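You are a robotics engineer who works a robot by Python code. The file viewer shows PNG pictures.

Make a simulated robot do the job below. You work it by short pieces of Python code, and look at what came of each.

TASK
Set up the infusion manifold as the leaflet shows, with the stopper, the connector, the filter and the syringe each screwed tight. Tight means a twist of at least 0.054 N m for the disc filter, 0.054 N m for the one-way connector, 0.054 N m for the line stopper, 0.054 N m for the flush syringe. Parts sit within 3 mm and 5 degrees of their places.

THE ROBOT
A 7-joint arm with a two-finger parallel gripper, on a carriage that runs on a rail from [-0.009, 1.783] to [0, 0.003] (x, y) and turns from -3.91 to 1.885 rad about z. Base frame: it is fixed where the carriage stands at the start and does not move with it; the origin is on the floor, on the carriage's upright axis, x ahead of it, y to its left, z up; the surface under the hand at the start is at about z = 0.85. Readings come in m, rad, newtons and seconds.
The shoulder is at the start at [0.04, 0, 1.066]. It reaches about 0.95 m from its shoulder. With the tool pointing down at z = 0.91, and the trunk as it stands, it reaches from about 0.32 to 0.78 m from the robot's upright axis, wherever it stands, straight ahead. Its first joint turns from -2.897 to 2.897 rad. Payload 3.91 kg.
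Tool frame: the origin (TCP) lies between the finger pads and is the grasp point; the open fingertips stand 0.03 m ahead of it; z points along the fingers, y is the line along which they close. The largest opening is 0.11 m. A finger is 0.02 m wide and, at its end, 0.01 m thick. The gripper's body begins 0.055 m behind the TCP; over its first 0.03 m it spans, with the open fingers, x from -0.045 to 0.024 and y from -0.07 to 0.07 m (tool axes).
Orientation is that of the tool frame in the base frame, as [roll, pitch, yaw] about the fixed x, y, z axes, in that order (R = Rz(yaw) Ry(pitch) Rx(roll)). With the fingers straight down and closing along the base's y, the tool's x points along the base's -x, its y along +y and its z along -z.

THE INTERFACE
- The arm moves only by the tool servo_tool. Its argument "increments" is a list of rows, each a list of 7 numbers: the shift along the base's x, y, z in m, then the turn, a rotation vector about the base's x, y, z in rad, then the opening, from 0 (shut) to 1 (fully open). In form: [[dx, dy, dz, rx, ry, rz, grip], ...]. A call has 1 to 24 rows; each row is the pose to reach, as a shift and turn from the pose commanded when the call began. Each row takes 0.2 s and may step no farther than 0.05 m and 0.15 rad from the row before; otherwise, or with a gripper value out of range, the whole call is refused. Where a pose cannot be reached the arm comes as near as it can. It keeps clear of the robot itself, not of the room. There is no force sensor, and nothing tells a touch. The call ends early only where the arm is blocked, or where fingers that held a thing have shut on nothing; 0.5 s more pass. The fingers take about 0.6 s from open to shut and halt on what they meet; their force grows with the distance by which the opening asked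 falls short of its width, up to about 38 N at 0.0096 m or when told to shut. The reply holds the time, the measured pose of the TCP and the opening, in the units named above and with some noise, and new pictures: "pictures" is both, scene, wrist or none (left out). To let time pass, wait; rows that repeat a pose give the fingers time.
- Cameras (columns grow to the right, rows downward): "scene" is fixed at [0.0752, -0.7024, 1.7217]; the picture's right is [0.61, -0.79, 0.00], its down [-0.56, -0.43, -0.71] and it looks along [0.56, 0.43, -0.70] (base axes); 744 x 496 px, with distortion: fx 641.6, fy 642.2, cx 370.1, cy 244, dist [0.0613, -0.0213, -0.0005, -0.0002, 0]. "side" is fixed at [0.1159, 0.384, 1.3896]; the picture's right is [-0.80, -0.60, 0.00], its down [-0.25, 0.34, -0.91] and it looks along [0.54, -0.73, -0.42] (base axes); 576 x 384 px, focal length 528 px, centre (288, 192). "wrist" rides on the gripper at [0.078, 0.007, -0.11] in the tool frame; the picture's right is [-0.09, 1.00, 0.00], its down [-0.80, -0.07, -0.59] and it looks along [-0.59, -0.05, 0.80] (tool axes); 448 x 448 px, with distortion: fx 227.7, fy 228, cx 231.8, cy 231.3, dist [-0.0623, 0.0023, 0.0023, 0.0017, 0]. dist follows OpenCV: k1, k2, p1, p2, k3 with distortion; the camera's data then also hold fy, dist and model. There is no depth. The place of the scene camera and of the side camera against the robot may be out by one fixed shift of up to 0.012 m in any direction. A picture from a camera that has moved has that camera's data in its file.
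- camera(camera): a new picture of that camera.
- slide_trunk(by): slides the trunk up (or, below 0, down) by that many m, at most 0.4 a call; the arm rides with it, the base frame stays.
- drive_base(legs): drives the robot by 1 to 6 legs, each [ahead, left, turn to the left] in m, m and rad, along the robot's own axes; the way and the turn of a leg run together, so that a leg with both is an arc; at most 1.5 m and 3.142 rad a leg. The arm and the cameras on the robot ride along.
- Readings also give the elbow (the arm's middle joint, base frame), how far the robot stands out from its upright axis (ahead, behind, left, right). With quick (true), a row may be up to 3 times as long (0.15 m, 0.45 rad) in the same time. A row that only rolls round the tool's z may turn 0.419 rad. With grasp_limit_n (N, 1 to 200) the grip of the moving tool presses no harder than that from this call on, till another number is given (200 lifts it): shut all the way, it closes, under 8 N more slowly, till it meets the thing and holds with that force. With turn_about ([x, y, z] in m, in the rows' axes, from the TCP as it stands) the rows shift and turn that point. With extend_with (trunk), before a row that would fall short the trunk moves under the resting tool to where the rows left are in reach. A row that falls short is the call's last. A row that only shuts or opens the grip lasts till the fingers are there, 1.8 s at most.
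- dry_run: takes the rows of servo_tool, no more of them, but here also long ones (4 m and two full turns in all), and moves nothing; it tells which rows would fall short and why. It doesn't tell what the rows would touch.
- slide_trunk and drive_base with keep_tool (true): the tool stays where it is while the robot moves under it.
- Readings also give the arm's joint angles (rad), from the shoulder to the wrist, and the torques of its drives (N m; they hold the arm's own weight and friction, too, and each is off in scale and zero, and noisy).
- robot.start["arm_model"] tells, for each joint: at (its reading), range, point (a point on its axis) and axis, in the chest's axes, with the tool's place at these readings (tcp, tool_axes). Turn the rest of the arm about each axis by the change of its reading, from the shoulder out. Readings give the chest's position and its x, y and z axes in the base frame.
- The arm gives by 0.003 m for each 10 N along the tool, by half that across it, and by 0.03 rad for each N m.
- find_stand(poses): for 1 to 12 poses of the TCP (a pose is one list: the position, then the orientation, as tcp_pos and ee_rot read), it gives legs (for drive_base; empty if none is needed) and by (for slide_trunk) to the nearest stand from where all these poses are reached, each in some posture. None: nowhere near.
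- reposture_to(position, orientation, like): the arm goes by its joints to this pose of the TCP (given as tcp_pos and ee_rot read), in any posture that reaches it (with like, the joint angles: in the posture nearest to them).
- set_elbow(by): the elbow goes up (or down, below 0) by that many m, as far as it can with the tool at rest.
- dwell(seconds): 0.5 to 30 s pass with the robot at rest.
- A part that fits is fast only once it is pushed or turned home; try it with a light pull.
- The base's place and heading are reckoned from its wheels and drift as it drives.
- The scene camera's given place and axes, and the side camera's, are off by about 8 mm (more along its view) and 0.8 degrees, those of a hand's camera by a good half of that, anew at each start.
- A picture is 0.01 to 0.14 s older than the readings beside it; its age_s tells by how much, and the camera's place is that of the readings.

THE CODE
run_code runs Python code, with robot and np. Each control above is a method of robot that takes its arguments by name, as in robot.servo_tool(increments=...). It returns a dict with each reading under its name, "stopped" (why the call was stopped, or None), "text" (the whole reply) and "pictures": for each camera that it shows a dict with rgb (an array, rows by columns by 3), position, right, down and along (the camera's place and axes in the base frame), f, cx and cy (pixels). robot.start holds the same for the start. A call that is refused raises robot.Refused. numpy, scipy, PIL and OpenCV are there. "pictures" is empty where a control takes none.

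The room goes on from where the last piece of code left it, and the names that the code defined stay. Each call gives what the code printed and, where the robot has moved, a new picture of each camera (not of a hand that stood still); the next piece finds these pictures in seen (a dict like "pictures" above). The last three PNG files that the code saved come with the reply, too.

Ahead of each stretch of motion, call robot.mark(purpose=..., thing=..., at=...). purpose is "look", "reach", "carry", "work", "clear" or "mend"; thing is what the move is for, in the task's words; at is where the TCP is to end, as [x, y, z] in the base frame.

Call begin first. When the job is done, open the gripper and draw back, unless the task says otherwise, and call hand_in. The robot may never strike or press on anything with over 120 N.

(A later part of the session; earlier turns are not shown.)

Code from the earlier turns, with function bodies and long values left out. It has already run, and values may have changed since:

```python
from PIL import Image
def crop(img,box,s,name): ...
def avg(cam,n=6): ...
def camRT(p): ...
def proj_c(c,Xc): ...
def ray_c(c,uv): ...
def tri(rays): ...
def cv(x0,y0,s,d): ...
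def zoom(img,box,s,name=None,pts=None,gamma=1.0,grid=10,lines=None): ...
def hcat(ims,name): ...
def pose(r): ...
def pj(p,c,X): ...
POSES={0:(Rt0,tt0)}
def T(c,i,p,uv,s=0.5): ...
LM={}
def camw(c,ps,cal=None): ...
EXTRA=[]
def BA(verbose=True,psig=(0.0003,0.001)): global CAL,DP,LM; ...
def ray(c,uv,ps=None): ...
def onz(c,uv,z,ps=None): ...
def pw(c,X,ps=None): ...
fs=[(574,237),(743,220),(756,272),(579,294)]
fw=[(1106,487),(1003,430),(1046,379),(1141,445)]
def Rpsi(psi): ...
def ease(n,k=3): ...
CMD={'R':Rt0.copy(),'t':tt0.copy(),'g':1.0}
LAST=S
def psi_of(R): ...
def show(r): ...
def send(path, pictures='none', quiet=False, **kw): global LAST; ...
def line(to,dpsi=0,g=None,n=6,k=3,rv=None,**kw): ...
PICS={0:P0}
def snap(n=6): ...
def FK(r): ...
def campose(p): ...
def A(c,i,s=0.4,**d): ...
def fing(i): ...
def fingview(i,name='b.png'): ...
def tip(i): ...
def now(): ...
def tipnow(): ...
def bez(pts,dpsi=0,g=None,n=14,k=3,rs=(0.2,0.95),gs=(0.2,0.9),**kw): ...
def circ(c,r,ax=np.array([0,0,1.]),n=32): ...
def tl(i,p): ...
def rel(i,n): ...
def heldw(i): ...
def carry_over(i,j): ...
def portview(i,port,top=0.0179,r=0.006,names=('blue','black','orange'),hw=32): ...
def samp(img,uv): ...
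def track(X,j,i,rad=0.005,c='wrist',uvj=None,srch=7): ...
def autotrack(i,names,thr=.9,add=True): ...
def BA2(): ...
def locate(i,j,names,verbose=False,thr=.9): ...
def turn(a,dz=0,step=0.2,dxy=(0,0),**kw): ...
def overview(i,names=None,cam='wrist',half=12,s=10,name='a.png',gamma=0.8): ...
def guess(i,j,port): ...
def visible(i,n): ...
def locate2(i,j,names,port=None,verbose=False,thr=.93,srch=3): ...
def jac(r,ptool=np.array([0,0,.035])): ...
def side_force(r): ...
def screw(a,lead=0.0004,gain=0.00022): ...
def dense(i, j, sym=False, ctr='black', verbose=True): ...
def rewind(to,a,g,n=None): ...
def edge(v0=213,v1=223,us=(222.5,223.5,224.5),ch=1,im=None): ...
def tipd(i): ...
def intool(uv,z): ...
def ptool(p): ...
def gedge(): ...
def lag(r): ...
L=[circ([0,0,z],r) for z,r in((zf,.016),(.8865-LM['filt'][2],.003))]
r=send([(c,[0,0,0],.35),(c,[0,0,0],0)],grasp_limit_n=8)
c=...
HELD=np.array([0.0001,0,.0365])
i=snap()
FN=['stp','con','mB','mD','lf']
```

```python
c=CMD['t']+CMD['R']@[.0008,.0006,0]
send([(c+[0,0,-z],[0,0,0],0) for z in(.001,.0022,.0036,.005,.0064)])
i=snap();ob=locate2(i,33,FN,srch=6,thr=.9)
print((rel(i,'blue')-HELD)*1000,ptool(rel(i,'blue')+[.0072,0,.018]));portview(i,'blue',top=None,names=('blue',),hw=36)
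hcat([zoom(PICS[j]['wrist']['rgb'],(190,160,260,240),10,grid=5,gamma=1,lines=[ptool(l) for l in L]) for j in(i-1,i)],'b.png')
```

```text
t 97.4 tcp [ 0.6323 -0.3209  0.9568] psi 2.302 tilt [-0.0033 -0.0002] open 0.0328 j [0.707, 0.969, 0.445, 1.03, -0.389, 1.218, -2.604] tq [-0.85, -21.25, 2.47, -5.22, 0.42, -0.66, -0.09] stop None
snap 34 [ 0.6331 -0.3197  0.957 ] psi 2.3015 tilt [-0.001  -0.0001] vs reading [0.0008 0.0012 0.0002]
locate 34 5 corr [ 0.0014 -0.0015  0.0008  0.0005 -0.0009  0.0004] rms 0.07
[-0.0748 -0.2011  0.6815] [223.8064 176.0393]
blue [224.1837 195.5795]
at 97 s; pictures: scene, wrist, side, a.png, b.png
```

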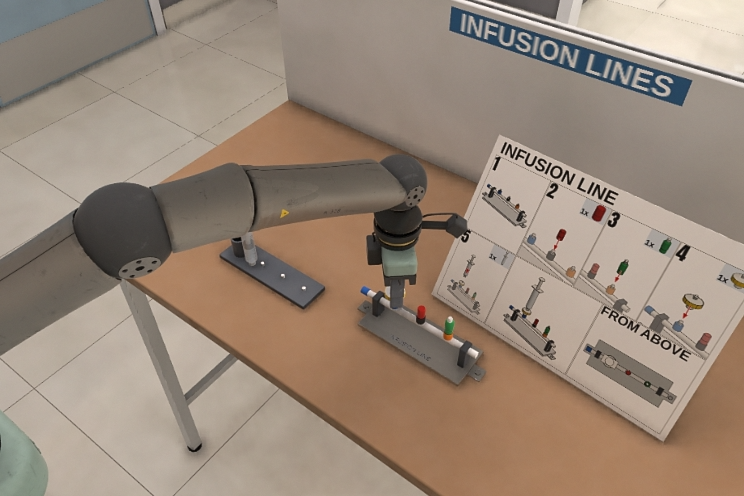

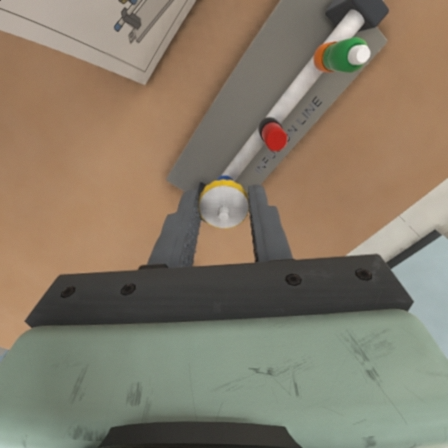

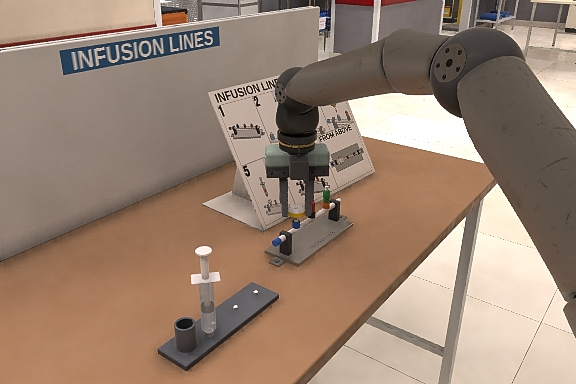

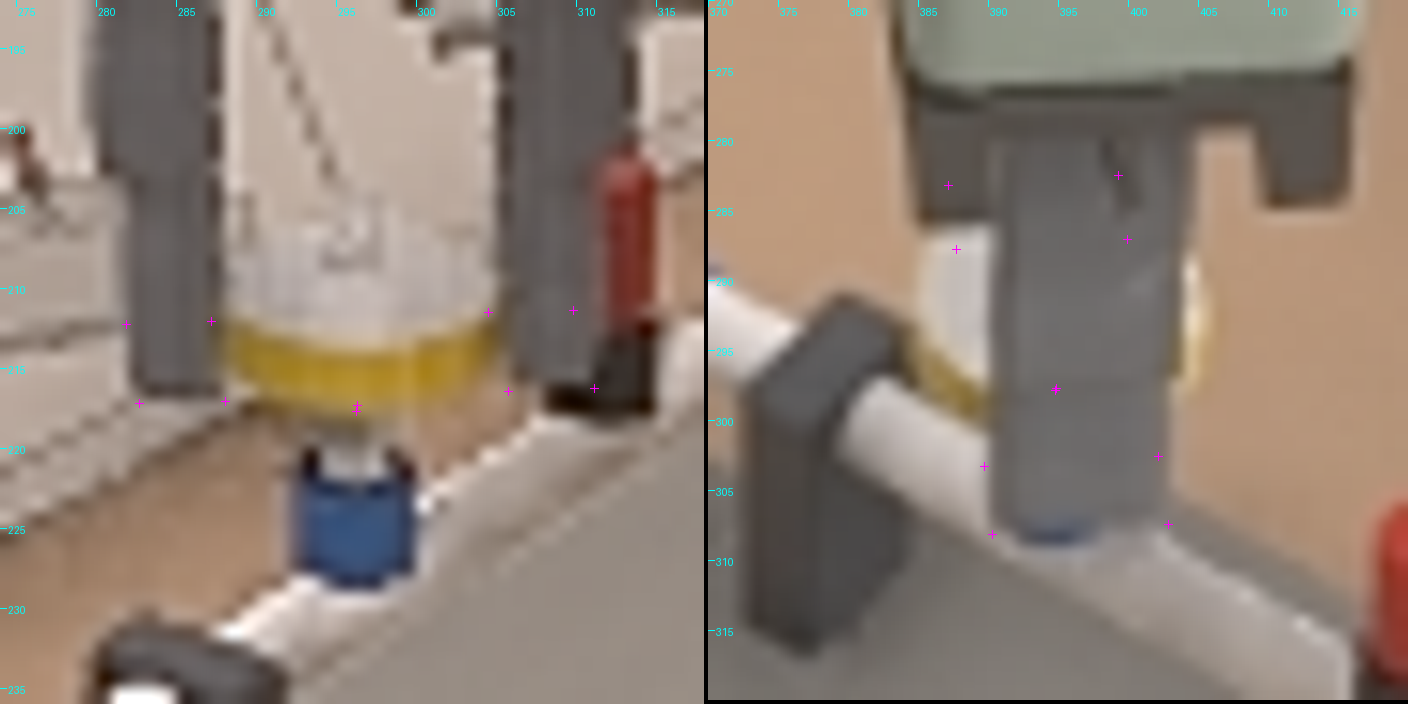

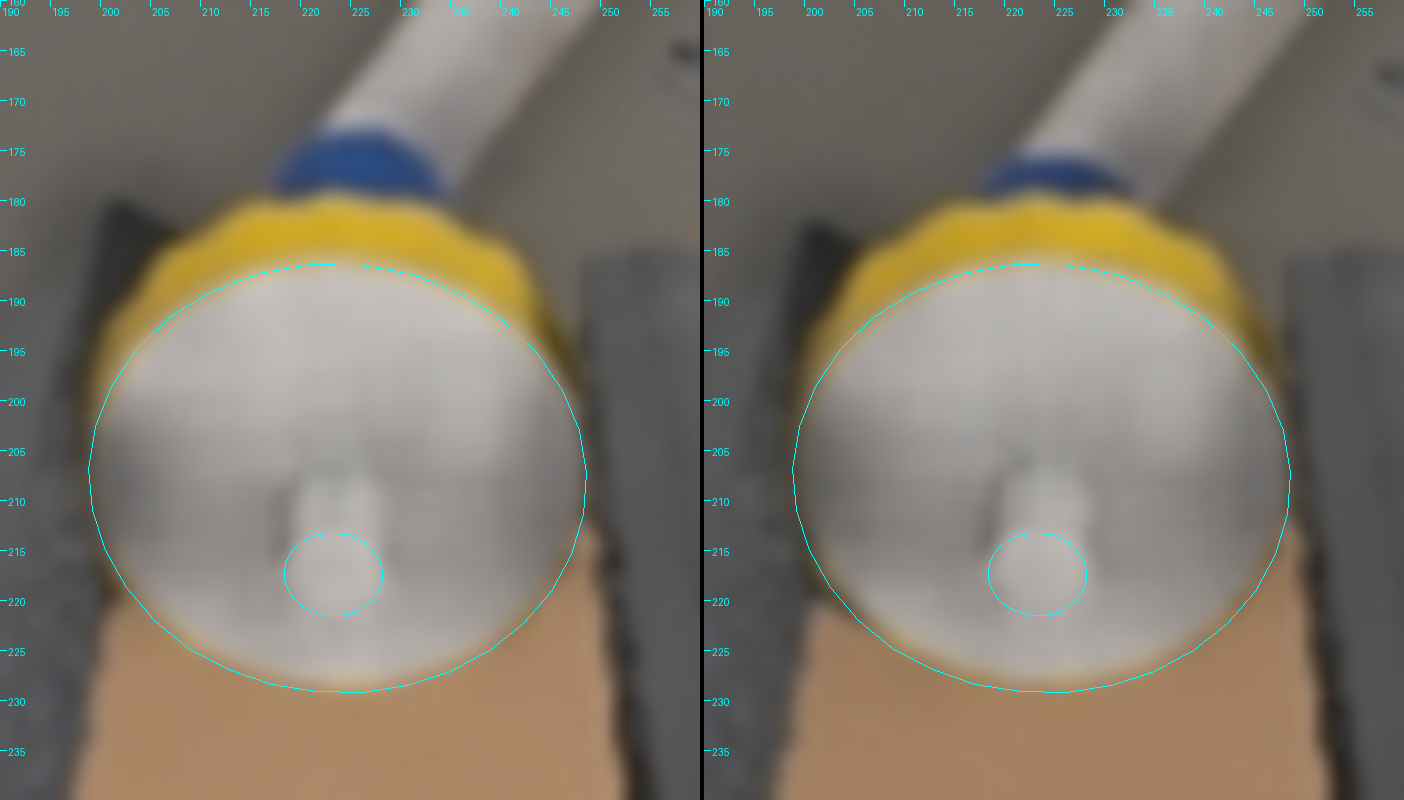

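```python
robot.mark(purpose='work',thing='disc filter',at=[0.632,-0.321,0.952])
C_BL=CMD['t'].copy();print(C_BL,side_force(LAST));PSI_F0=psi_of(CMD['R'])
r=screw(1.16,lead=-0.0005,gain=0.00012)
i=snap(4)
r=screw(np.pi-1.16,lead=0.0004,gain=0.00012)
i=snap(6)
hcat([zoom(PICS[j]['wrist']['rgb'],(195,165,255,235),8,grid=5,gamma=1,lines=[ptool(l) for l in L]) for j in(34,35,36)],'a.png')
hcat([zoom(PICS[j]['side']['rgb'],(282,198,312,232),14,grid=5,gamma=.7) for j in(33,34,35,36)],'b.png')
```

```text
[ 0.6308 -0.321   0.9518] [2.9838 0.6777]
psi 1.14 z 0.9559 cmdz 0.9524 j7 -1.541 tq [-0.49, -23.6, 1.0, -6.83, 0.43, -0.49, -0.15] F [2.4 0.7] open 0.0328
snap 35 [ 0.6323 -0.3198  0.9544] psi 1.1397 tilt [ 0.0004 -0.004 ] vs reading [ 0.0009  0.0015 -0.0015]
psi -0.84 z 0.9544 cmdz 0.9516 j7 0.258 tq [1.0, -24.39, -2.4, -7.85, 0.07, -0.56, -0.12] F [ 1.8 -1.3] open 0.0328
snap 36 [ 0.6332 -0.3205  0.955 ] psi -0.8393 tilt [-0.0041  0.0008] vs reading [0.001  0.0008 0.0006]
at 102 s; pictures: scene, wrist, side, a.png, b.png
```

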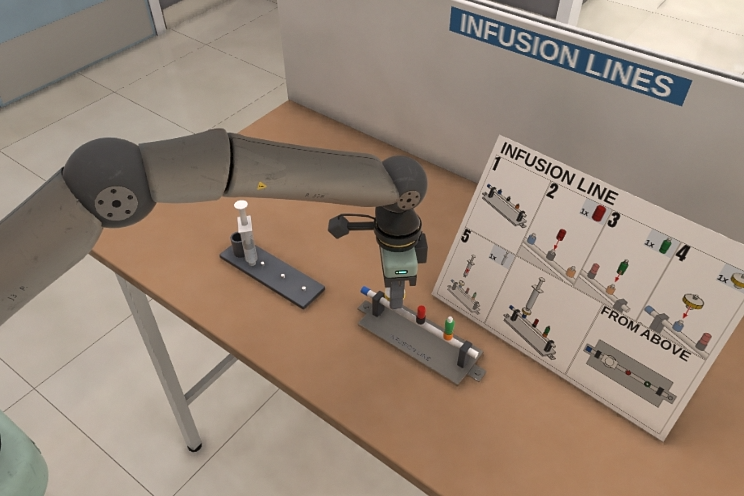

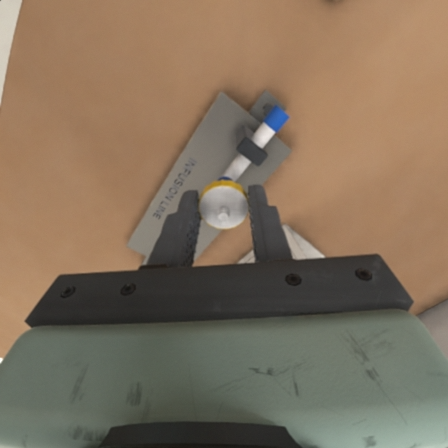

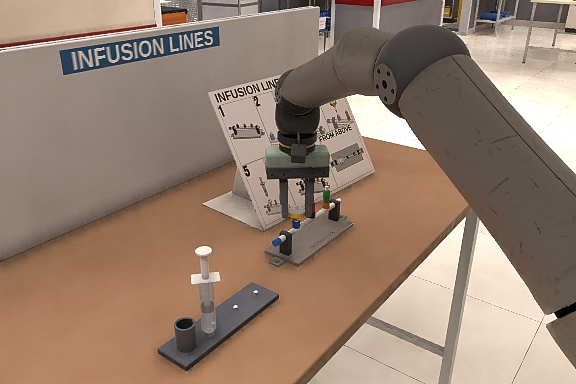

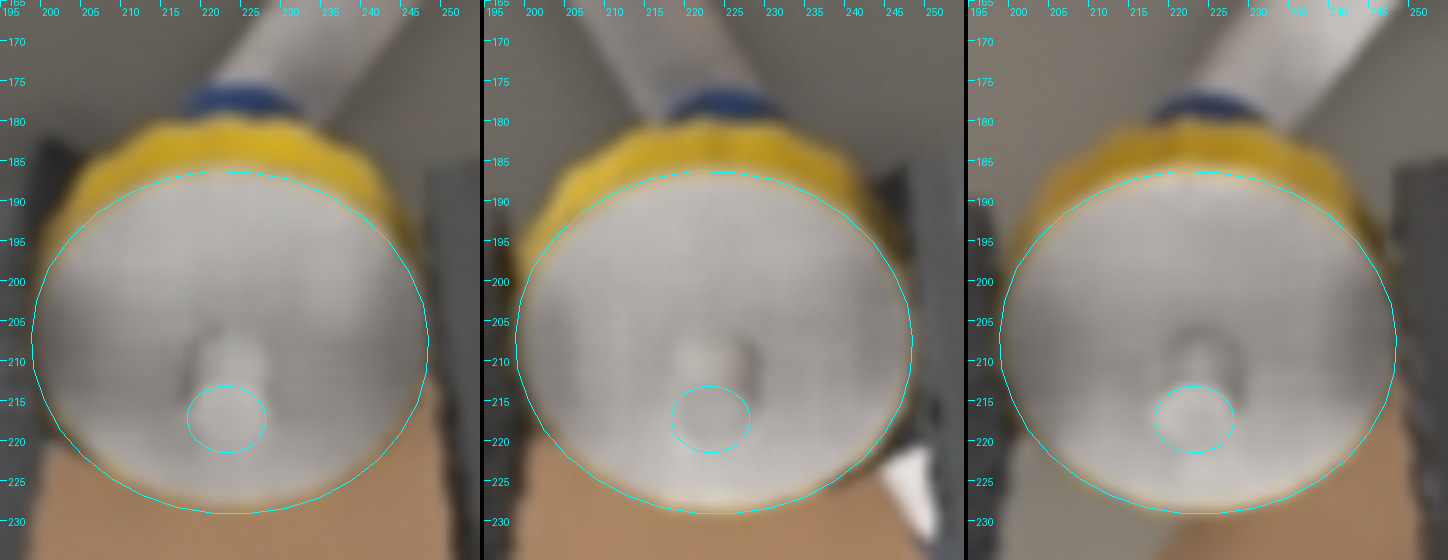

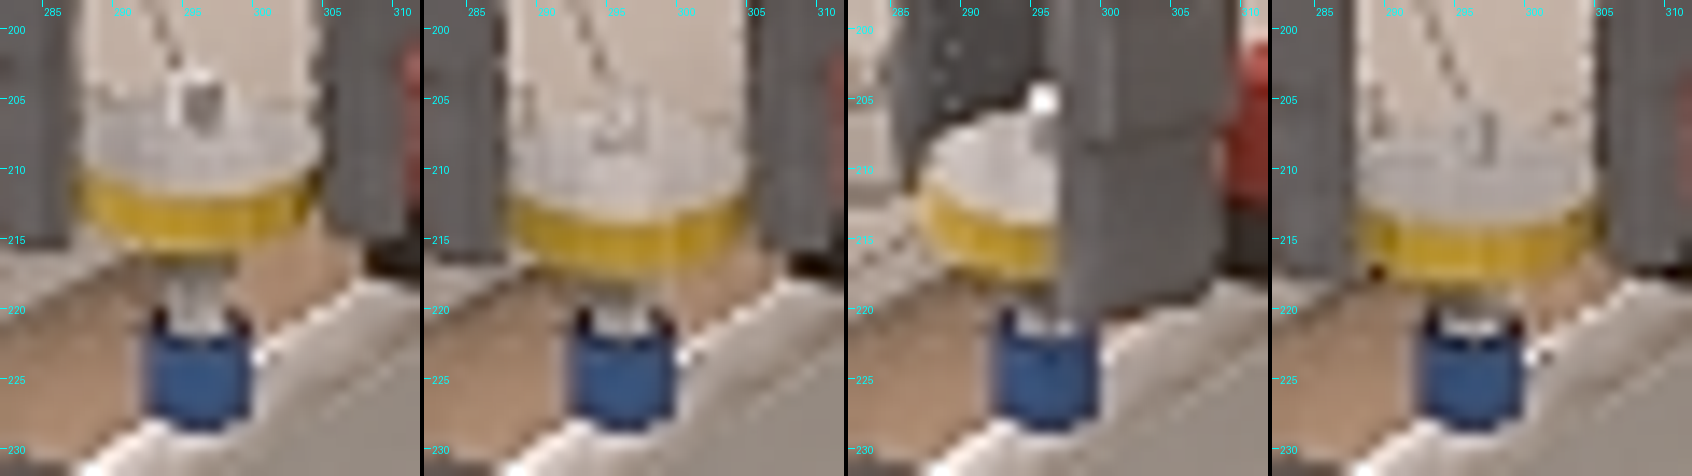

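```python
r=screw(2.755,lead=0.0005,gain=0.00012)
TOT=np.pi+2.755
i=snap(4)
r=rewind([C_BL[0]-.0003,C_BL[1],0.9522],4.8,0.39)
i=snap(4)
hcat([zoom(PICS[j]['wrist']['rgb'],(195,165,255,235),8,grid=5,gamma=1,lines=[ptool(l) for l in L]) for j in(34,37,38)],'a.png')
hcat([zoom(PICS[j]['side']['rgb'],(282,198,312,232),14,grid=5,gamma=.7) for j in(34,36,37,38)],'b.png')
```

```text
psi 2.69 z 0.952 cmdz 0.9502 j7 2.794 tq [0.22, -23.46, -4.06, -5.4, 0.39, -0.12, -0.1] F [1.1 0.5] open 0.0328
snap 37 [ 0.6329 -0.3203  0.9528] psi 2.6891 tilt [ 0.0022 -0.002 ] vs reading [0.0016 0.0013 0.0008]
t 109.9 tcp [ 0.6335 -0.323   0.9524] psi 1.208 tilt [-0.0037  0.0003] open 0.0424 j [0.616, 0.948, 0.248, 1.031, -0.218, 1.189, -1.593] tq [0.99, -26.92, 1.15, -8.23, 0.09, 0.03, -0.1] stop None
snap 38 [ 0.6345 -0.3213  0.9517] psi 1.2075 tilt [-0.001   0.0018] vs reading [ 0.001   0.0017 -0.0007]
at 110 s; pictures: scene, wrist, side, a.png, b.png
```

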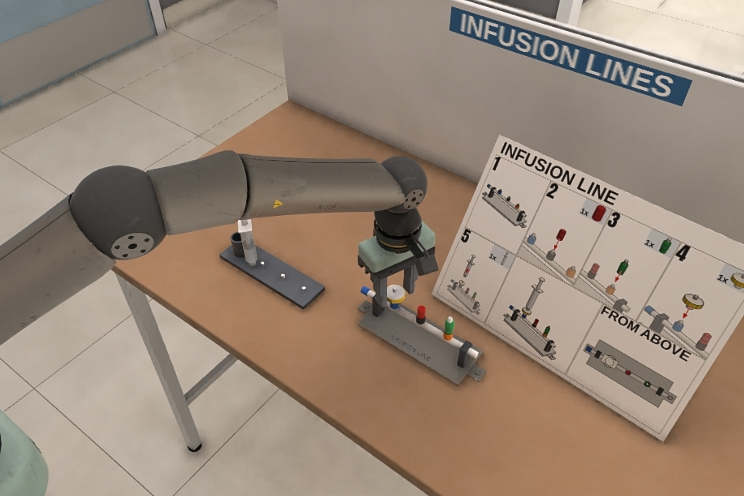

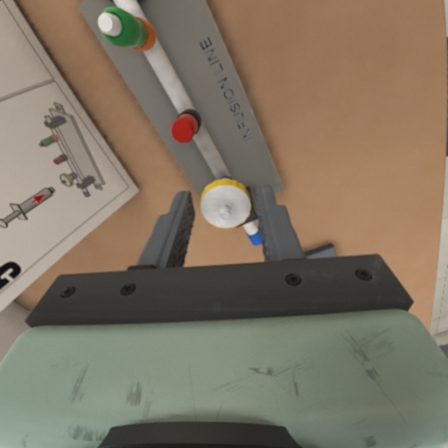

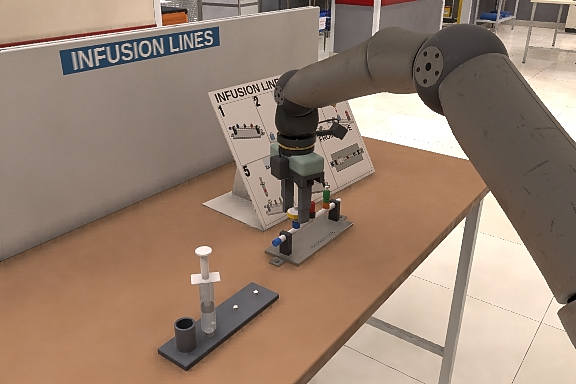

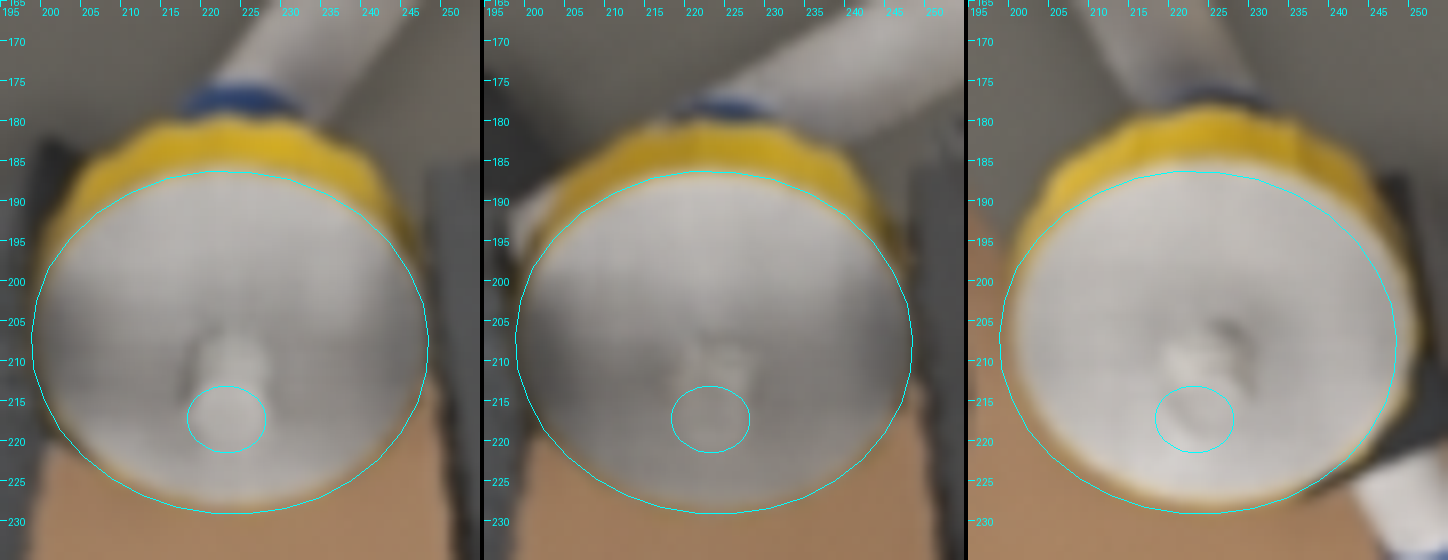

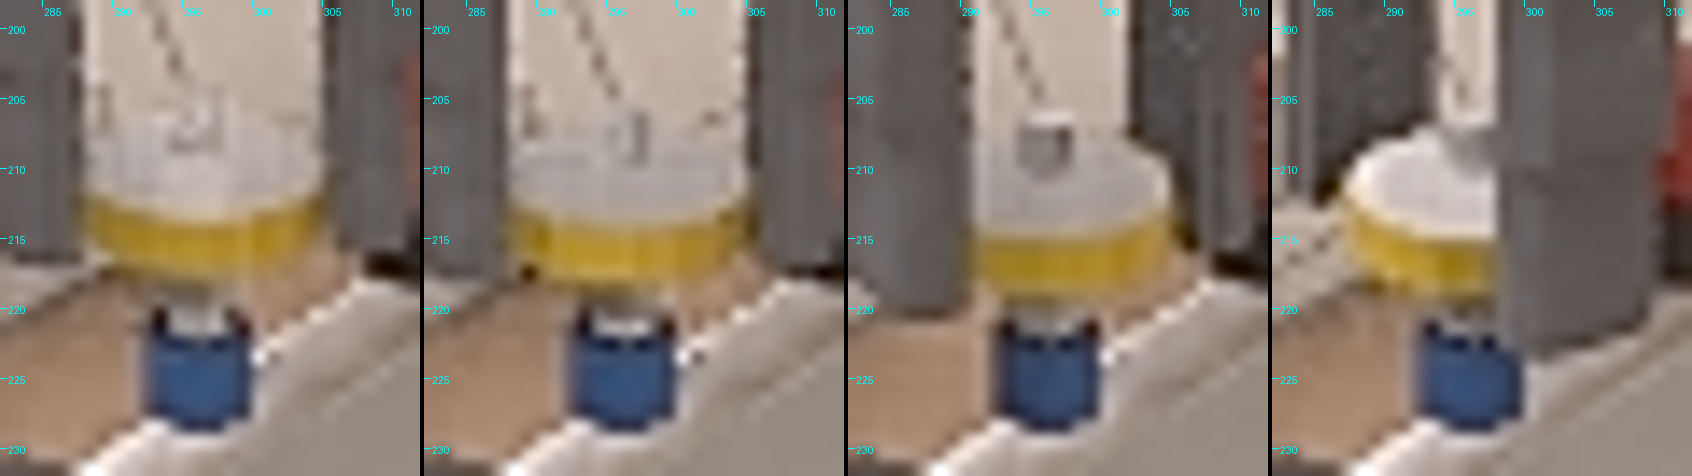

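```python
c=CMD['t']+CMD['R']@[.0009,.0014,0]
send([(c,[0,0,0],.35),(c,[0,0,0],0)],grasp_limit_n=8)
RIB=[avg('wrist',3)['rgb']]
for k,a in enumerate((1.45,1.595)):
    r=screw(a,lead=0.0005+(0.0005 if k==0 else 0),gain=0.00012);TOT+=a; print('   tot %.2f lag %.4f'%(TOT,lag(r)))
RIB.append(avg('wrist',3)['rgb'])
for k in range(9):
    r=screw(.14,lead=0.0003,gain=0.00006);TOT+=.14; print('   tot %.2f lag %.4f'%(TOT,lag(r)));RIB.append(avg('wrist',3)['rgb'])
    if r['joint torques'][6]>0.01: break
i=snap(4)
ims=[zoom(im,(195,172,255,200),10,grid=5,gamma=1) for im in RIB]
o=Image.new('RGB',(1208,284*((len(ims)+1)//2)))
for j,im in enumerate(ims):o.paste(im,(604*(j//((len(ims)+1)//2)),284*(j%((len(ims)+1)//2))))
o.save('a.png')
hcat([zoom(PICS[j]['side']['rgb'],(282,198,312,232),14,grid=5,gamma=.7) for j in(38,i)],'b.png')
```

```text
t 110.9 tcp [ 0.6313 -0.3216  0.951 ] psi 1.203 tilt [-0.0006  0.0002] open 0.0323 j [0.618, 0.944, 0.246, 1.038, -0.216, 1.185, -1.59] tq [0.7, -27.56, 1.03, -7.81, 0.06, 0.08, -0.13] stop None
psi -0.25 z 0.9519 cmdz 0.9508 j7 -0.274 tq [1.27, -27.58, -1.64, -8.04, -0.18, 0.02, -0.11] F [-0.7 -0.9] open 0.0323
   tot 7.35 lag -0.0030
psi -1.84 z 0.9504 cmdz 0.9500 j7 1.18 tq [0.66, -27.91, -3.48, -7.92, 0.09, -0.11, -0.1] F [ 0.3 -0.2] open 0.0326
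   tot 8.94 lag -0.0020
psi -1.98 z 0.9503 cmdz 0.9499 j7 1.307 tq [0.3, -27.21, -3.72, -7.55, 0.19, -0.09, -0.08] F [0.5 0.2] open 0.0326
   tot 9.08 lag 0.0000
psi -2.12 z 0.9503 cmdz 0.9499 j7 1.433 tq [0.26, -27.01, -3.47, -7.57, 0.3, 0.01, -0.05] F [0.4 0.7] open 0.0326
   tot 9.22 lag 0.0030
psi -2.26 z 0.9502 cmdz 0.9498 j7 1.564 tq [0.46, -26.51, -3.92, -7.56, 0.2, 0.07, -0.01] F [-0.   0.6] open 0.0326
   tot 9.36 lag -0.0020
psi -2.40 z 0.9501 cmdz 0.9498 j7 1.691 tq [0.16, -26.49, -3.93, -7.84, 0.3, 0.17, -0.05] F [-0.1  1.2] open 0.0325
   tot 9.50 lag 0.0030
psi -2.54 z 0.9502 cmdz 0.9497 j7 1.815 tq [0.24, -26.97, -3.77, -6.48, 0.12, 0.58, 0.08] F [-1.8  1.8] open 0.0325
   tot 9.64 lag 0.0050
snap 39 [ 0.6321 -0.3209  0.9502] psi -2.5343 tilt [0.0017 0.001 ] vs reading [ 0.0012 -0.0002  0.    ]
at 118 s; pictures: scene, wrist, side, a.png, b.png
```

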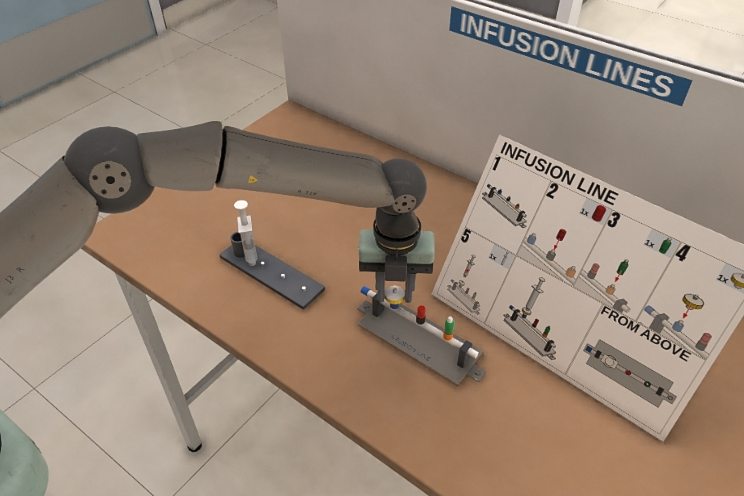

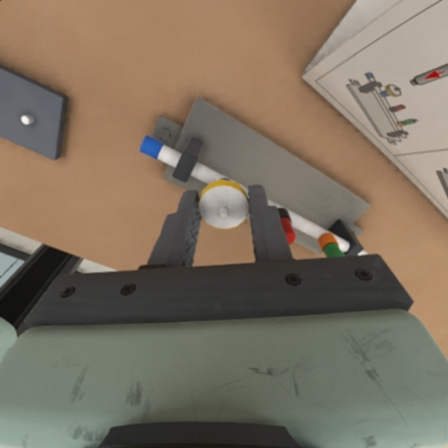

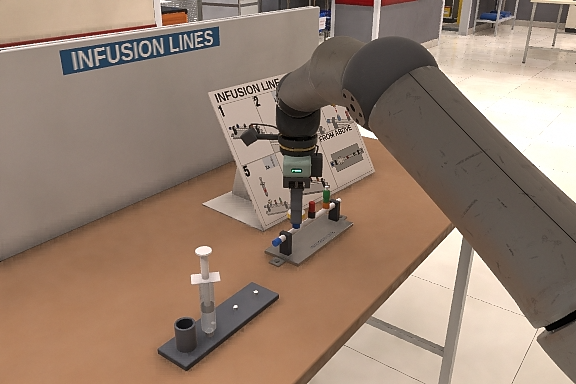

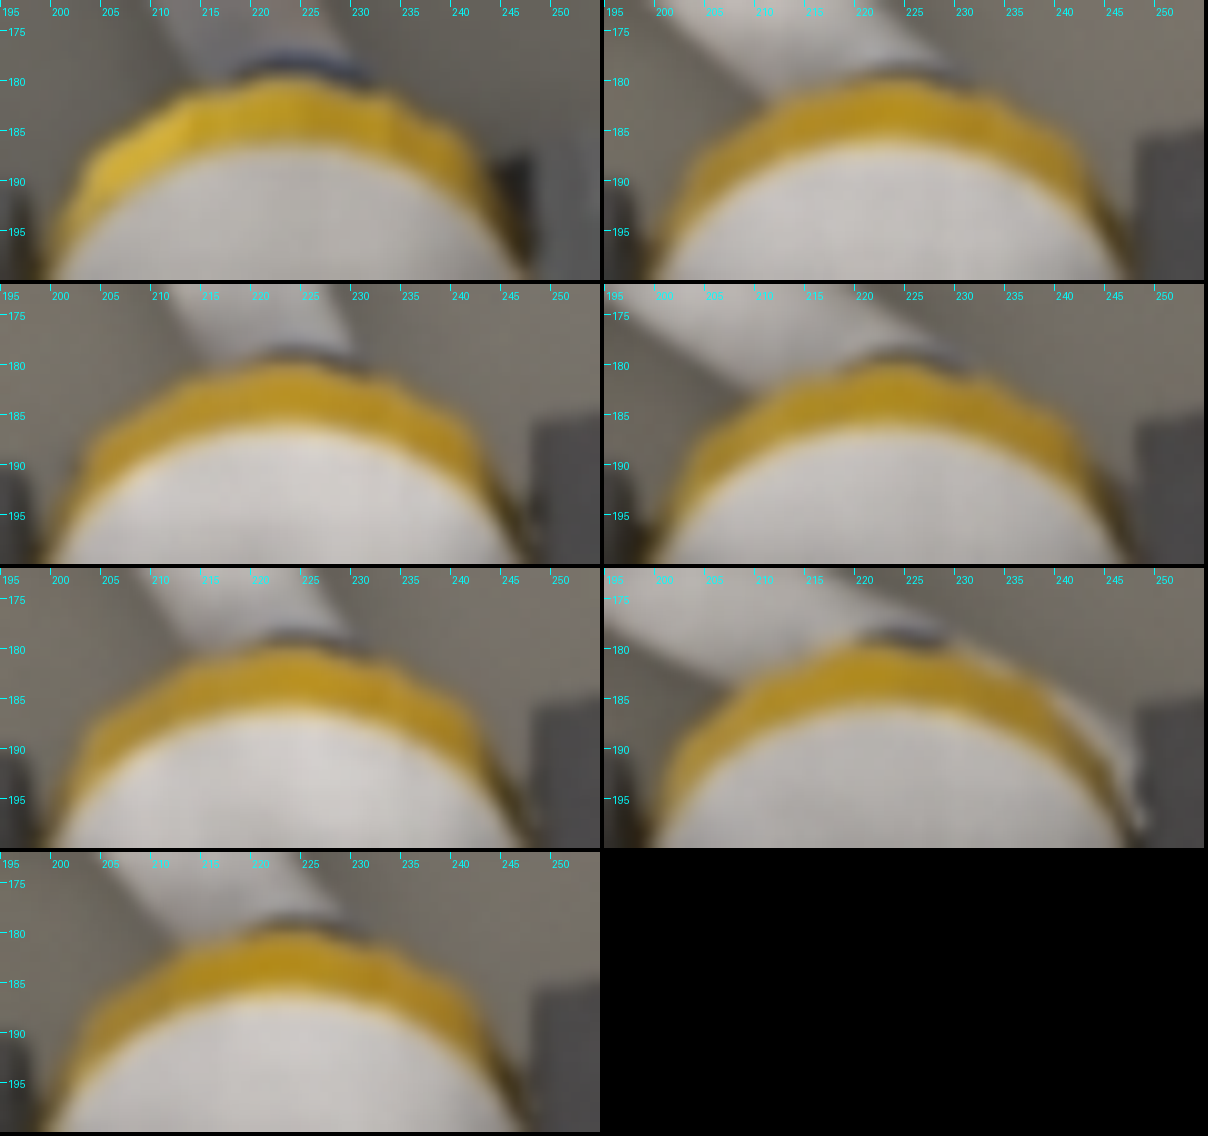

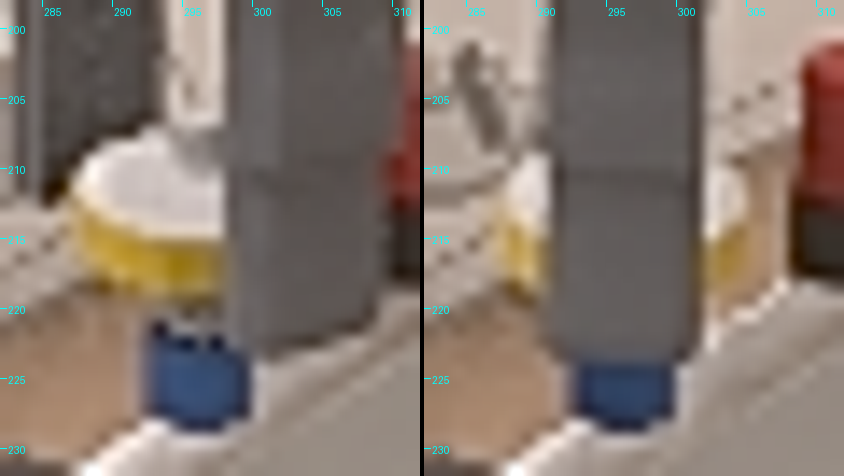

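```python
s=LM['syr'];print(s)
fl=[tri([ray('side',(95+a[0]/6,235+a[1]/6)),ray('wrist',(30+b[0]/5,100+b[1]/5),DP[0])])[0] for a,b in zip(fs,fw)];print(np.array(fl),np.mean(fl,0))
def syr_model(c,ang,ztop=s[2],zf=.9605,a=.020,b=.011,rt=.011,rb=.0095,ax=None):
    e1=np.array([np.cos(ang),np.sin(ang),0]);e2=np.array([-np.sin(ang),np.cos(ang),0]);P=lambda z:np.array([c[0],c[1],z])
    return [circ(P(ztop),rt),np.array([P(zf)+e1*a*x+e2*b*y for x,y in((1,1),(1,-1),(-1,-1),(-1,1),(1,1))]),circ(P(.872),rb),circ(P(.8584),.006)]
M=syr_model(s,np.radians(52))
hcat([zoom(PICS[27]['side']['rgb'],(183,240,228,342),11,grid=5,gamma=1,lines=[pw('side',l) for l in M]),zoom(PICS[27]['side']['rgb'],(183,240,228,342),11,grid=5,gamma=1),zoom(PICS[39]['scene']['rgb'],(228,196,264,272),14,grid=5,gamma=1,lines=[pw('scene',l) for l in M])],'a.png')
hcat([zoom(PICS[0]['wrist']['rgb'],(224,158,264,212),14,grid=5,gamma=1,lines=[pw('wrist',l,DP[0]) for l in M]),zoom(PICS[29]['wrist']['rgb'],(0,230,90,360),7,grid=10,gamma=1,lines=[pw('wrist',l,DP[29]) for l in M])],'b.png')
```

```text
[ 0.5826 -0.0361  1.0038]
[[ 0.6005 -0.0257  0.9631]
 [ 0.5783 -0.0587  0.9594]
 [ 0.5606 -0.0436  0.9606]
 [ 0.587  -0.0136  0.9599]] [ 0.5816 -0.0354  0.9607]
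at 118 s; pictures: a.png, b.png
```

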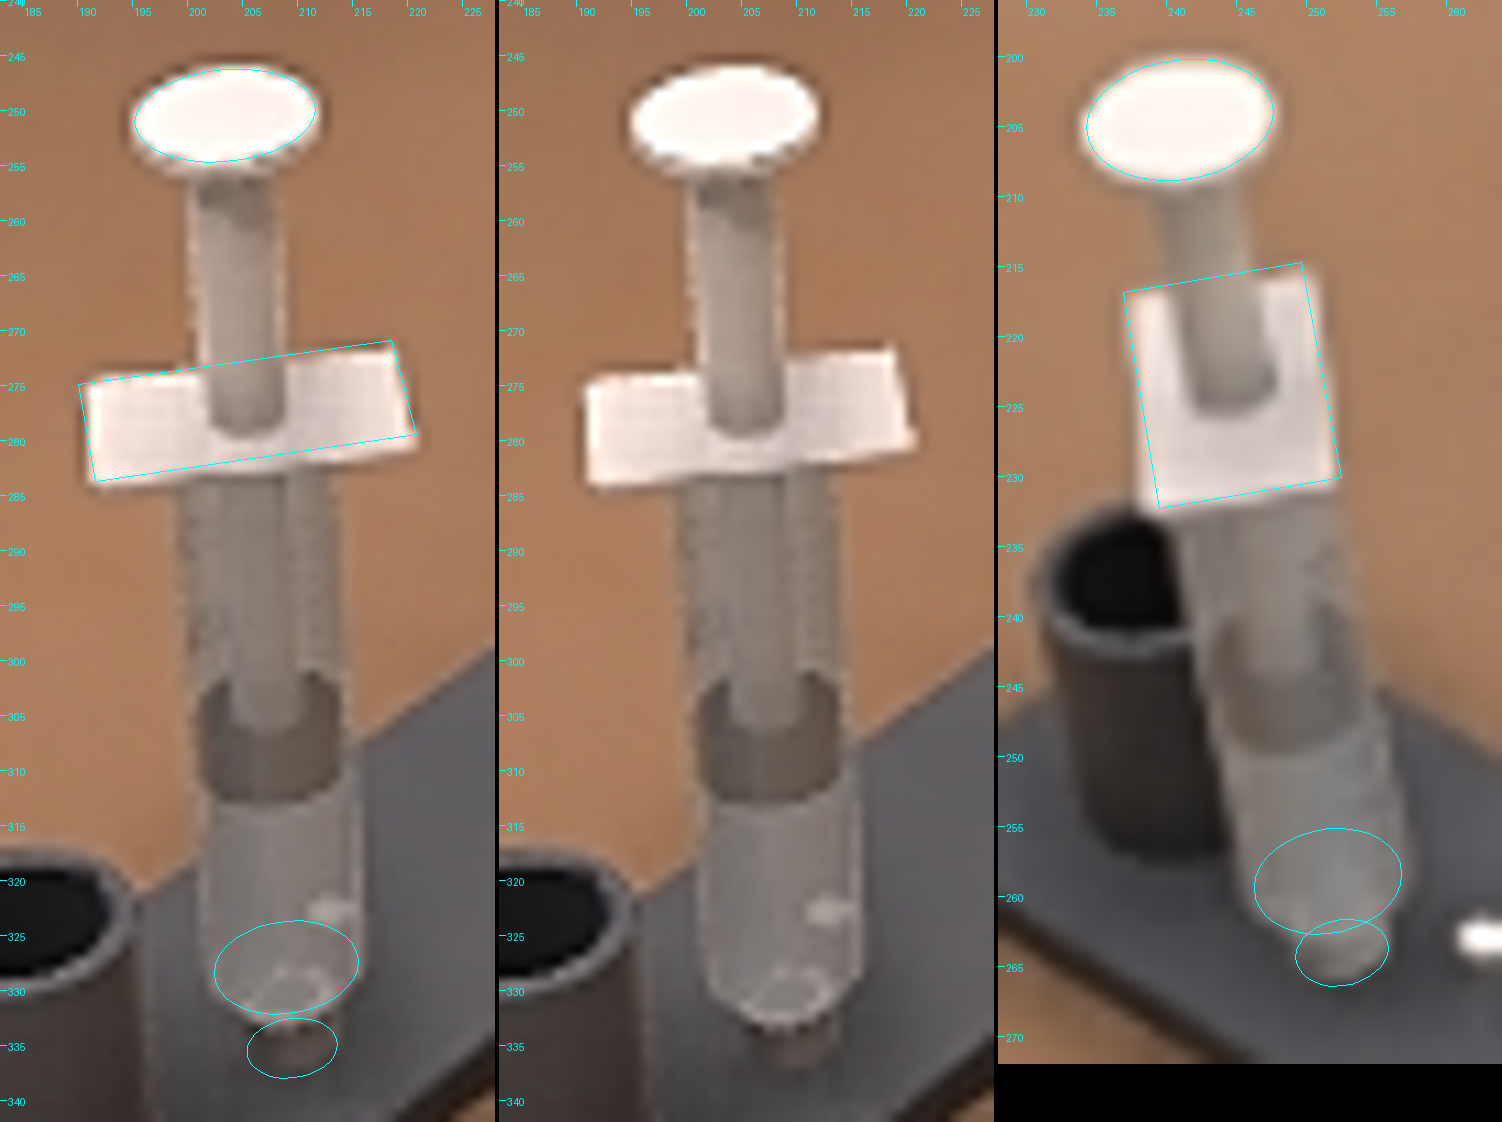

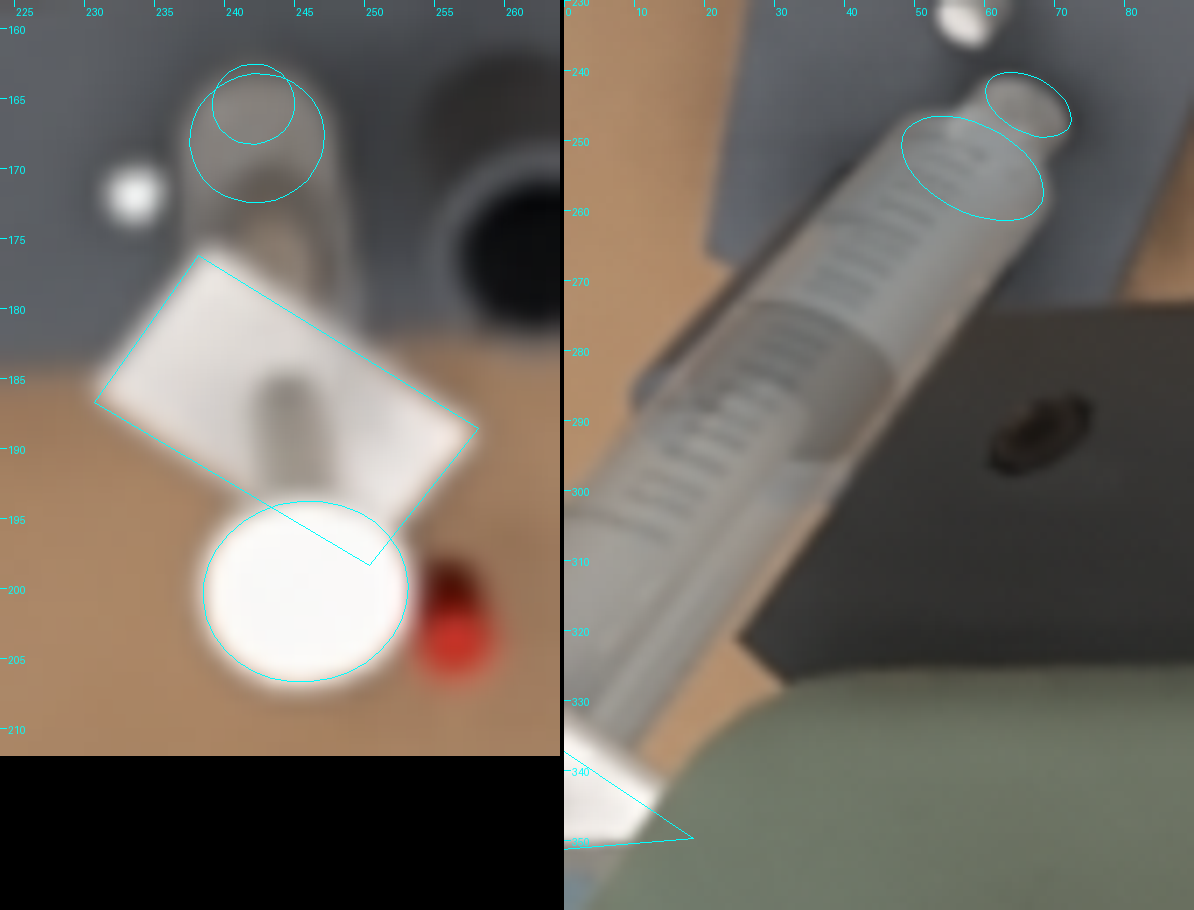

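```python
c=CMD['t'].copy()
r=line(c+[0,0,.003],n=2,k=1)
if r['tcp_pos'][2]<0.9522:
    robot.mark(purpose='clear',thing='disc filter',at=[0.632,-0.321,0.985])
    send([(c,[0,0,0],.41),(c,[0,0,0],.41),(c+[0,0,.005],[0,0,0],.41),(c+[0,0,.017],[0,0,0],.41),(c+[0,0,.034],[0,0,0],.41)])
    i=snap(6)
    tgt=LM['syr']+[0,0,.040]-np.array([.0028,-.001,.0005]);c=CMD['t']
    robot.mark(purpose='reach',thing='flush syringe',at=[0.582,-0.036,0.972])
    dpsi=0.875-psi_of(CMD['R'])
    path=bez([c+[0,0,.10],c+[-.02,.1,.13],tgt+[0,0,.07],tgt],dpsi,g=.41,n=17,k=4,rs=(0.0,0.9))
    send(path,quick=True)
    i=snap(); DP[i]=(POSES[i][0],CMD['t']+[.0028,-.001,.0005])
    overview(i,['syr','p1','p2','p3','rA','rB','rC','rD'],half=14);fingview(i)
    M=syr_model(LM['syr'],np.radians(50),zf=.960,a=.0195)
    zoom(PICS[i]['wrist']['rgb'],(190,130,260,220),11,'c.png',grid=5,gamma=1.2,lines=[pw('wrist',l,DP[i]) for l in M])
```

```text
t 118.9 tcp [ 0.6309 -0.3207  0.9502] psi -2.539 tilt [0.0012 0.0001] open 0.0321 j [0.262, 0.979, -0.499, 1.045, 0.44, 1.211, 1.817] tq [0.72, -32.24, -4.91, -9.3, 0.07, 0.17, 0.03] stop None
t 120.4 tcp [ 0.6307 -0.3226  0.9857] psi -2.546 tilt [0.0028 0.0012] open 0.0454 j [0.265, 0.949, -0.51, 1.007, 0.429, 1.278, 1.834] tq [0.3, -26.72, -3.95, -8.04, 0.09, 0.04, -0.09] stop None
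snap 40 [ 0.6313 -0.3223  0.9824] psi -2.5452 tilt [0.0003 0.0016] vs reading [ 0.0006  0.0003 -0.0033]
t 124.3 tcp [ 0.5827 -0.0362  1.0443] psi 0.876 tilt [-0.0021  0.0031] open 0.0454 j [0.201, 0.485, 0.183, 1.585, -0.093, 1.082, -0.871] tq [0.02, -19.38, 0.13, -8.13, 0.06, -0.08, -0.06] stop None
snap 41 [ 0.5845 -0.0343  1.0433] psi 0.8765 tilt [-0.0005  0.0041] vs reading [ 0.0018  0.0019 -0.001 ]
at 124 s; pictures: scene, wrist, side, a.png, b.png, c.png
```

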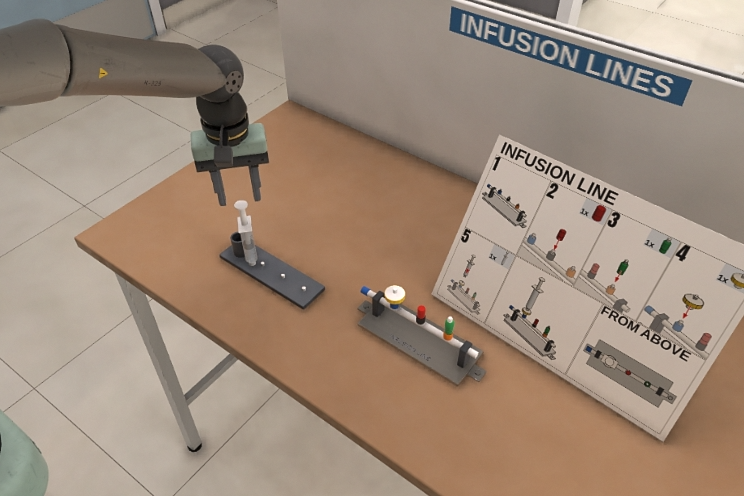

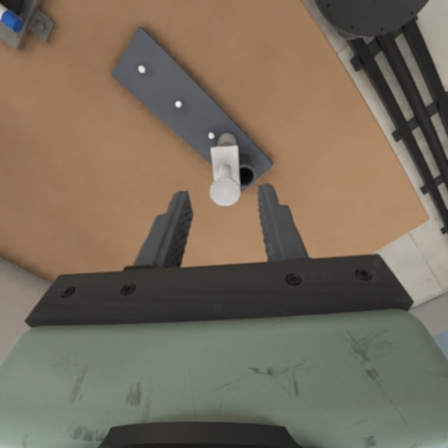

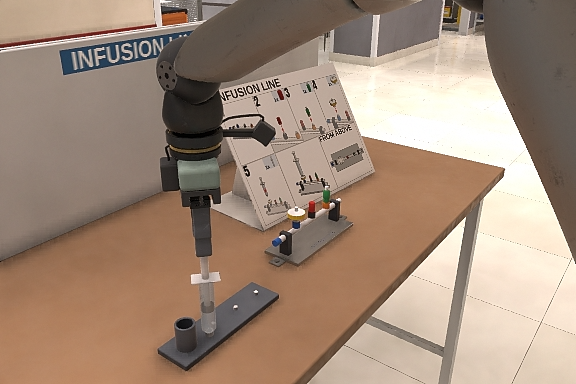

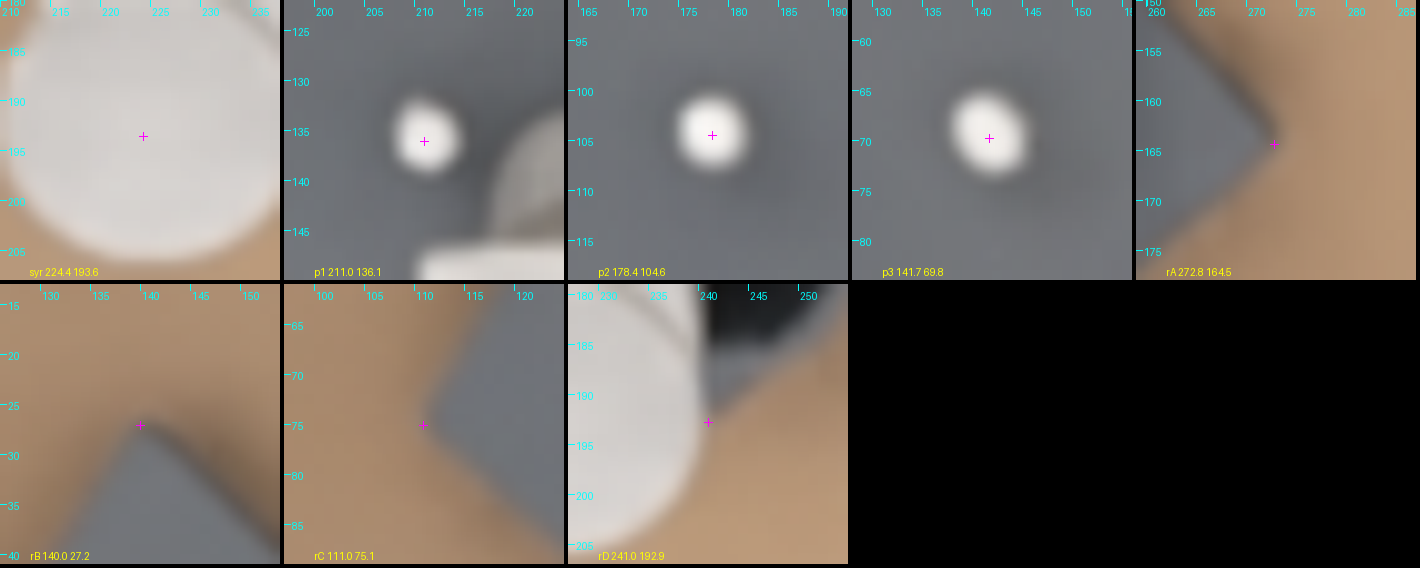

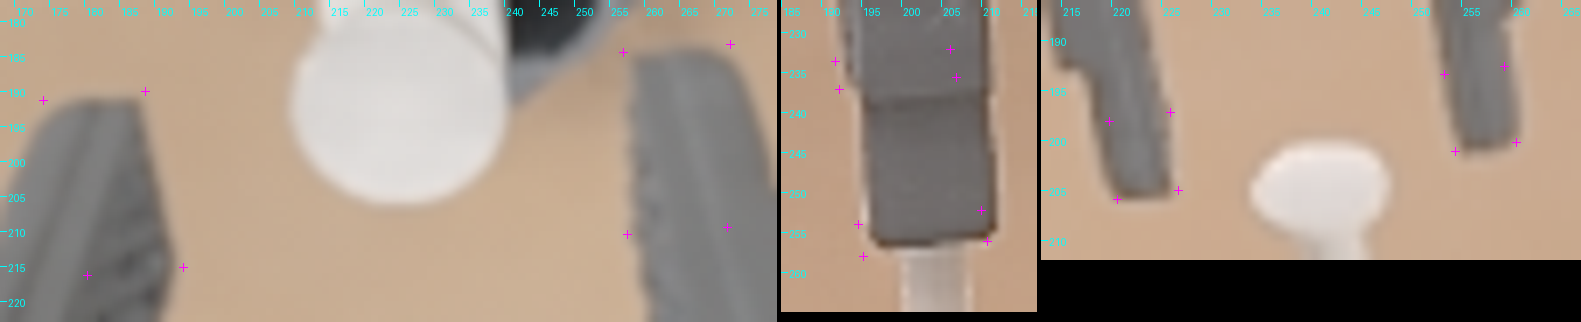

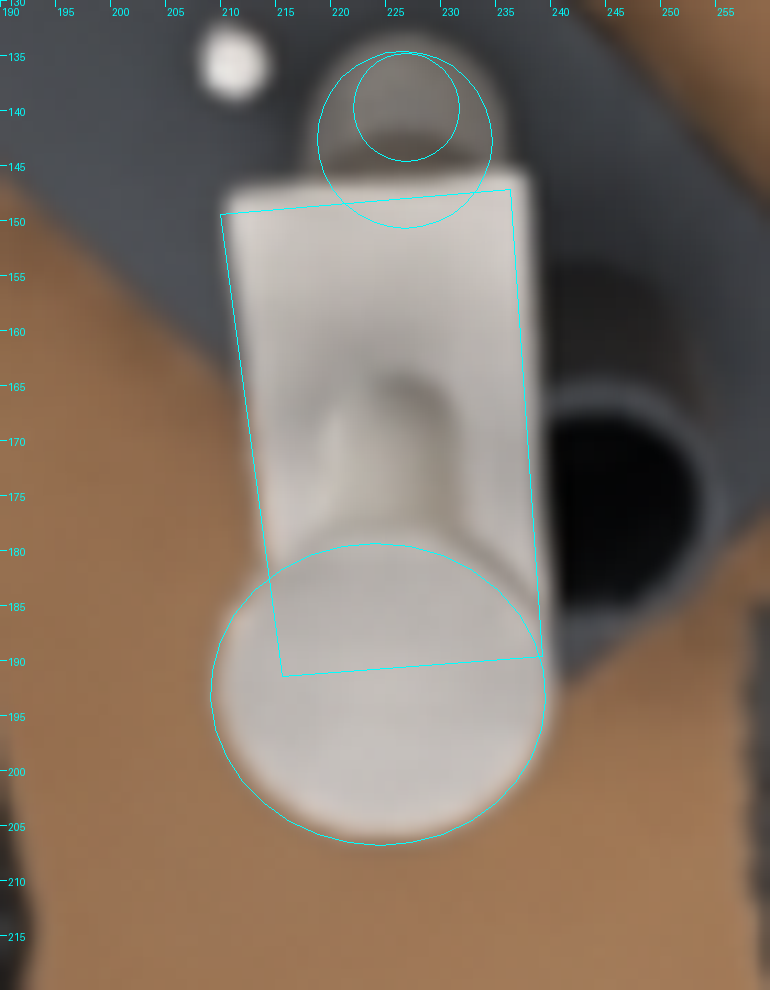

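```python
A('wrist',41,.3,p1=(211.2,135.8),p2=(178.4,104.3),p3=(141.6,69.4),syr=(224.8,192.8));A('wrist',41,.5,rA=(273.2,164.2),rB=(140.1,26.7),rC=(110.6,74.7))
T('side',41,[0,.0327,.03],(203.9,256.5),.4);T('scene',41,[.01,0,.03],(240.5,203.3),.4)
BA2();print(rel(41,'syr')*1000,LM['syr'],DP[41][0][:,2])
d=np.array([*LM['syr'][:2],.972])-DP[41][1];print(d)
line(CMD['t']+d,-0.01,0.31,7,2)
i=snap();DP[i]=(POSES[i][0],DP[41][1]+d)
overview(i,['p1','p2','p3','rA','rB','rC','rD'],half=14);fingview(i)
M=syr_model(LM['syr'],np.radians(49.5),zf=.960,a=.020,rb=.0103)
zoom(PICS[i]['wrist']['rgb'],(185,145,265,275),8,'c.png',grid=5,gamma=1.0,lines=[pw('wrist',l,DP[i]) for l in M])
```

```text
[ 0.9769  0.254  39.7936] [ 0.5827 -0.0358  1.0039] [-0.0028  0.0027 -1.    ]
[-0.0009 -0.0005 -0.0717]
t 126.2 tcp [ 0.5808 -0.037   0.9722] psi 0.869 tilt [0.0002 0.0011] open 0.0357 j [0.168, 0.565, 0.134, 1.667, -0.089, 0.916, -0.866] tq [0.41, -20.09, 0.26, -6.84, 0.04, -0.07, -0.06] stop None
snap 42 [ 0.5818 -0.0352  0.9718] psi 0.8676 tilt [0.0001 0.0025] vs reading [ 0.001   0.0018 -0.0004]
at 126 s; pictures: scene, wrist, side, a.png, b.png, c.png
```

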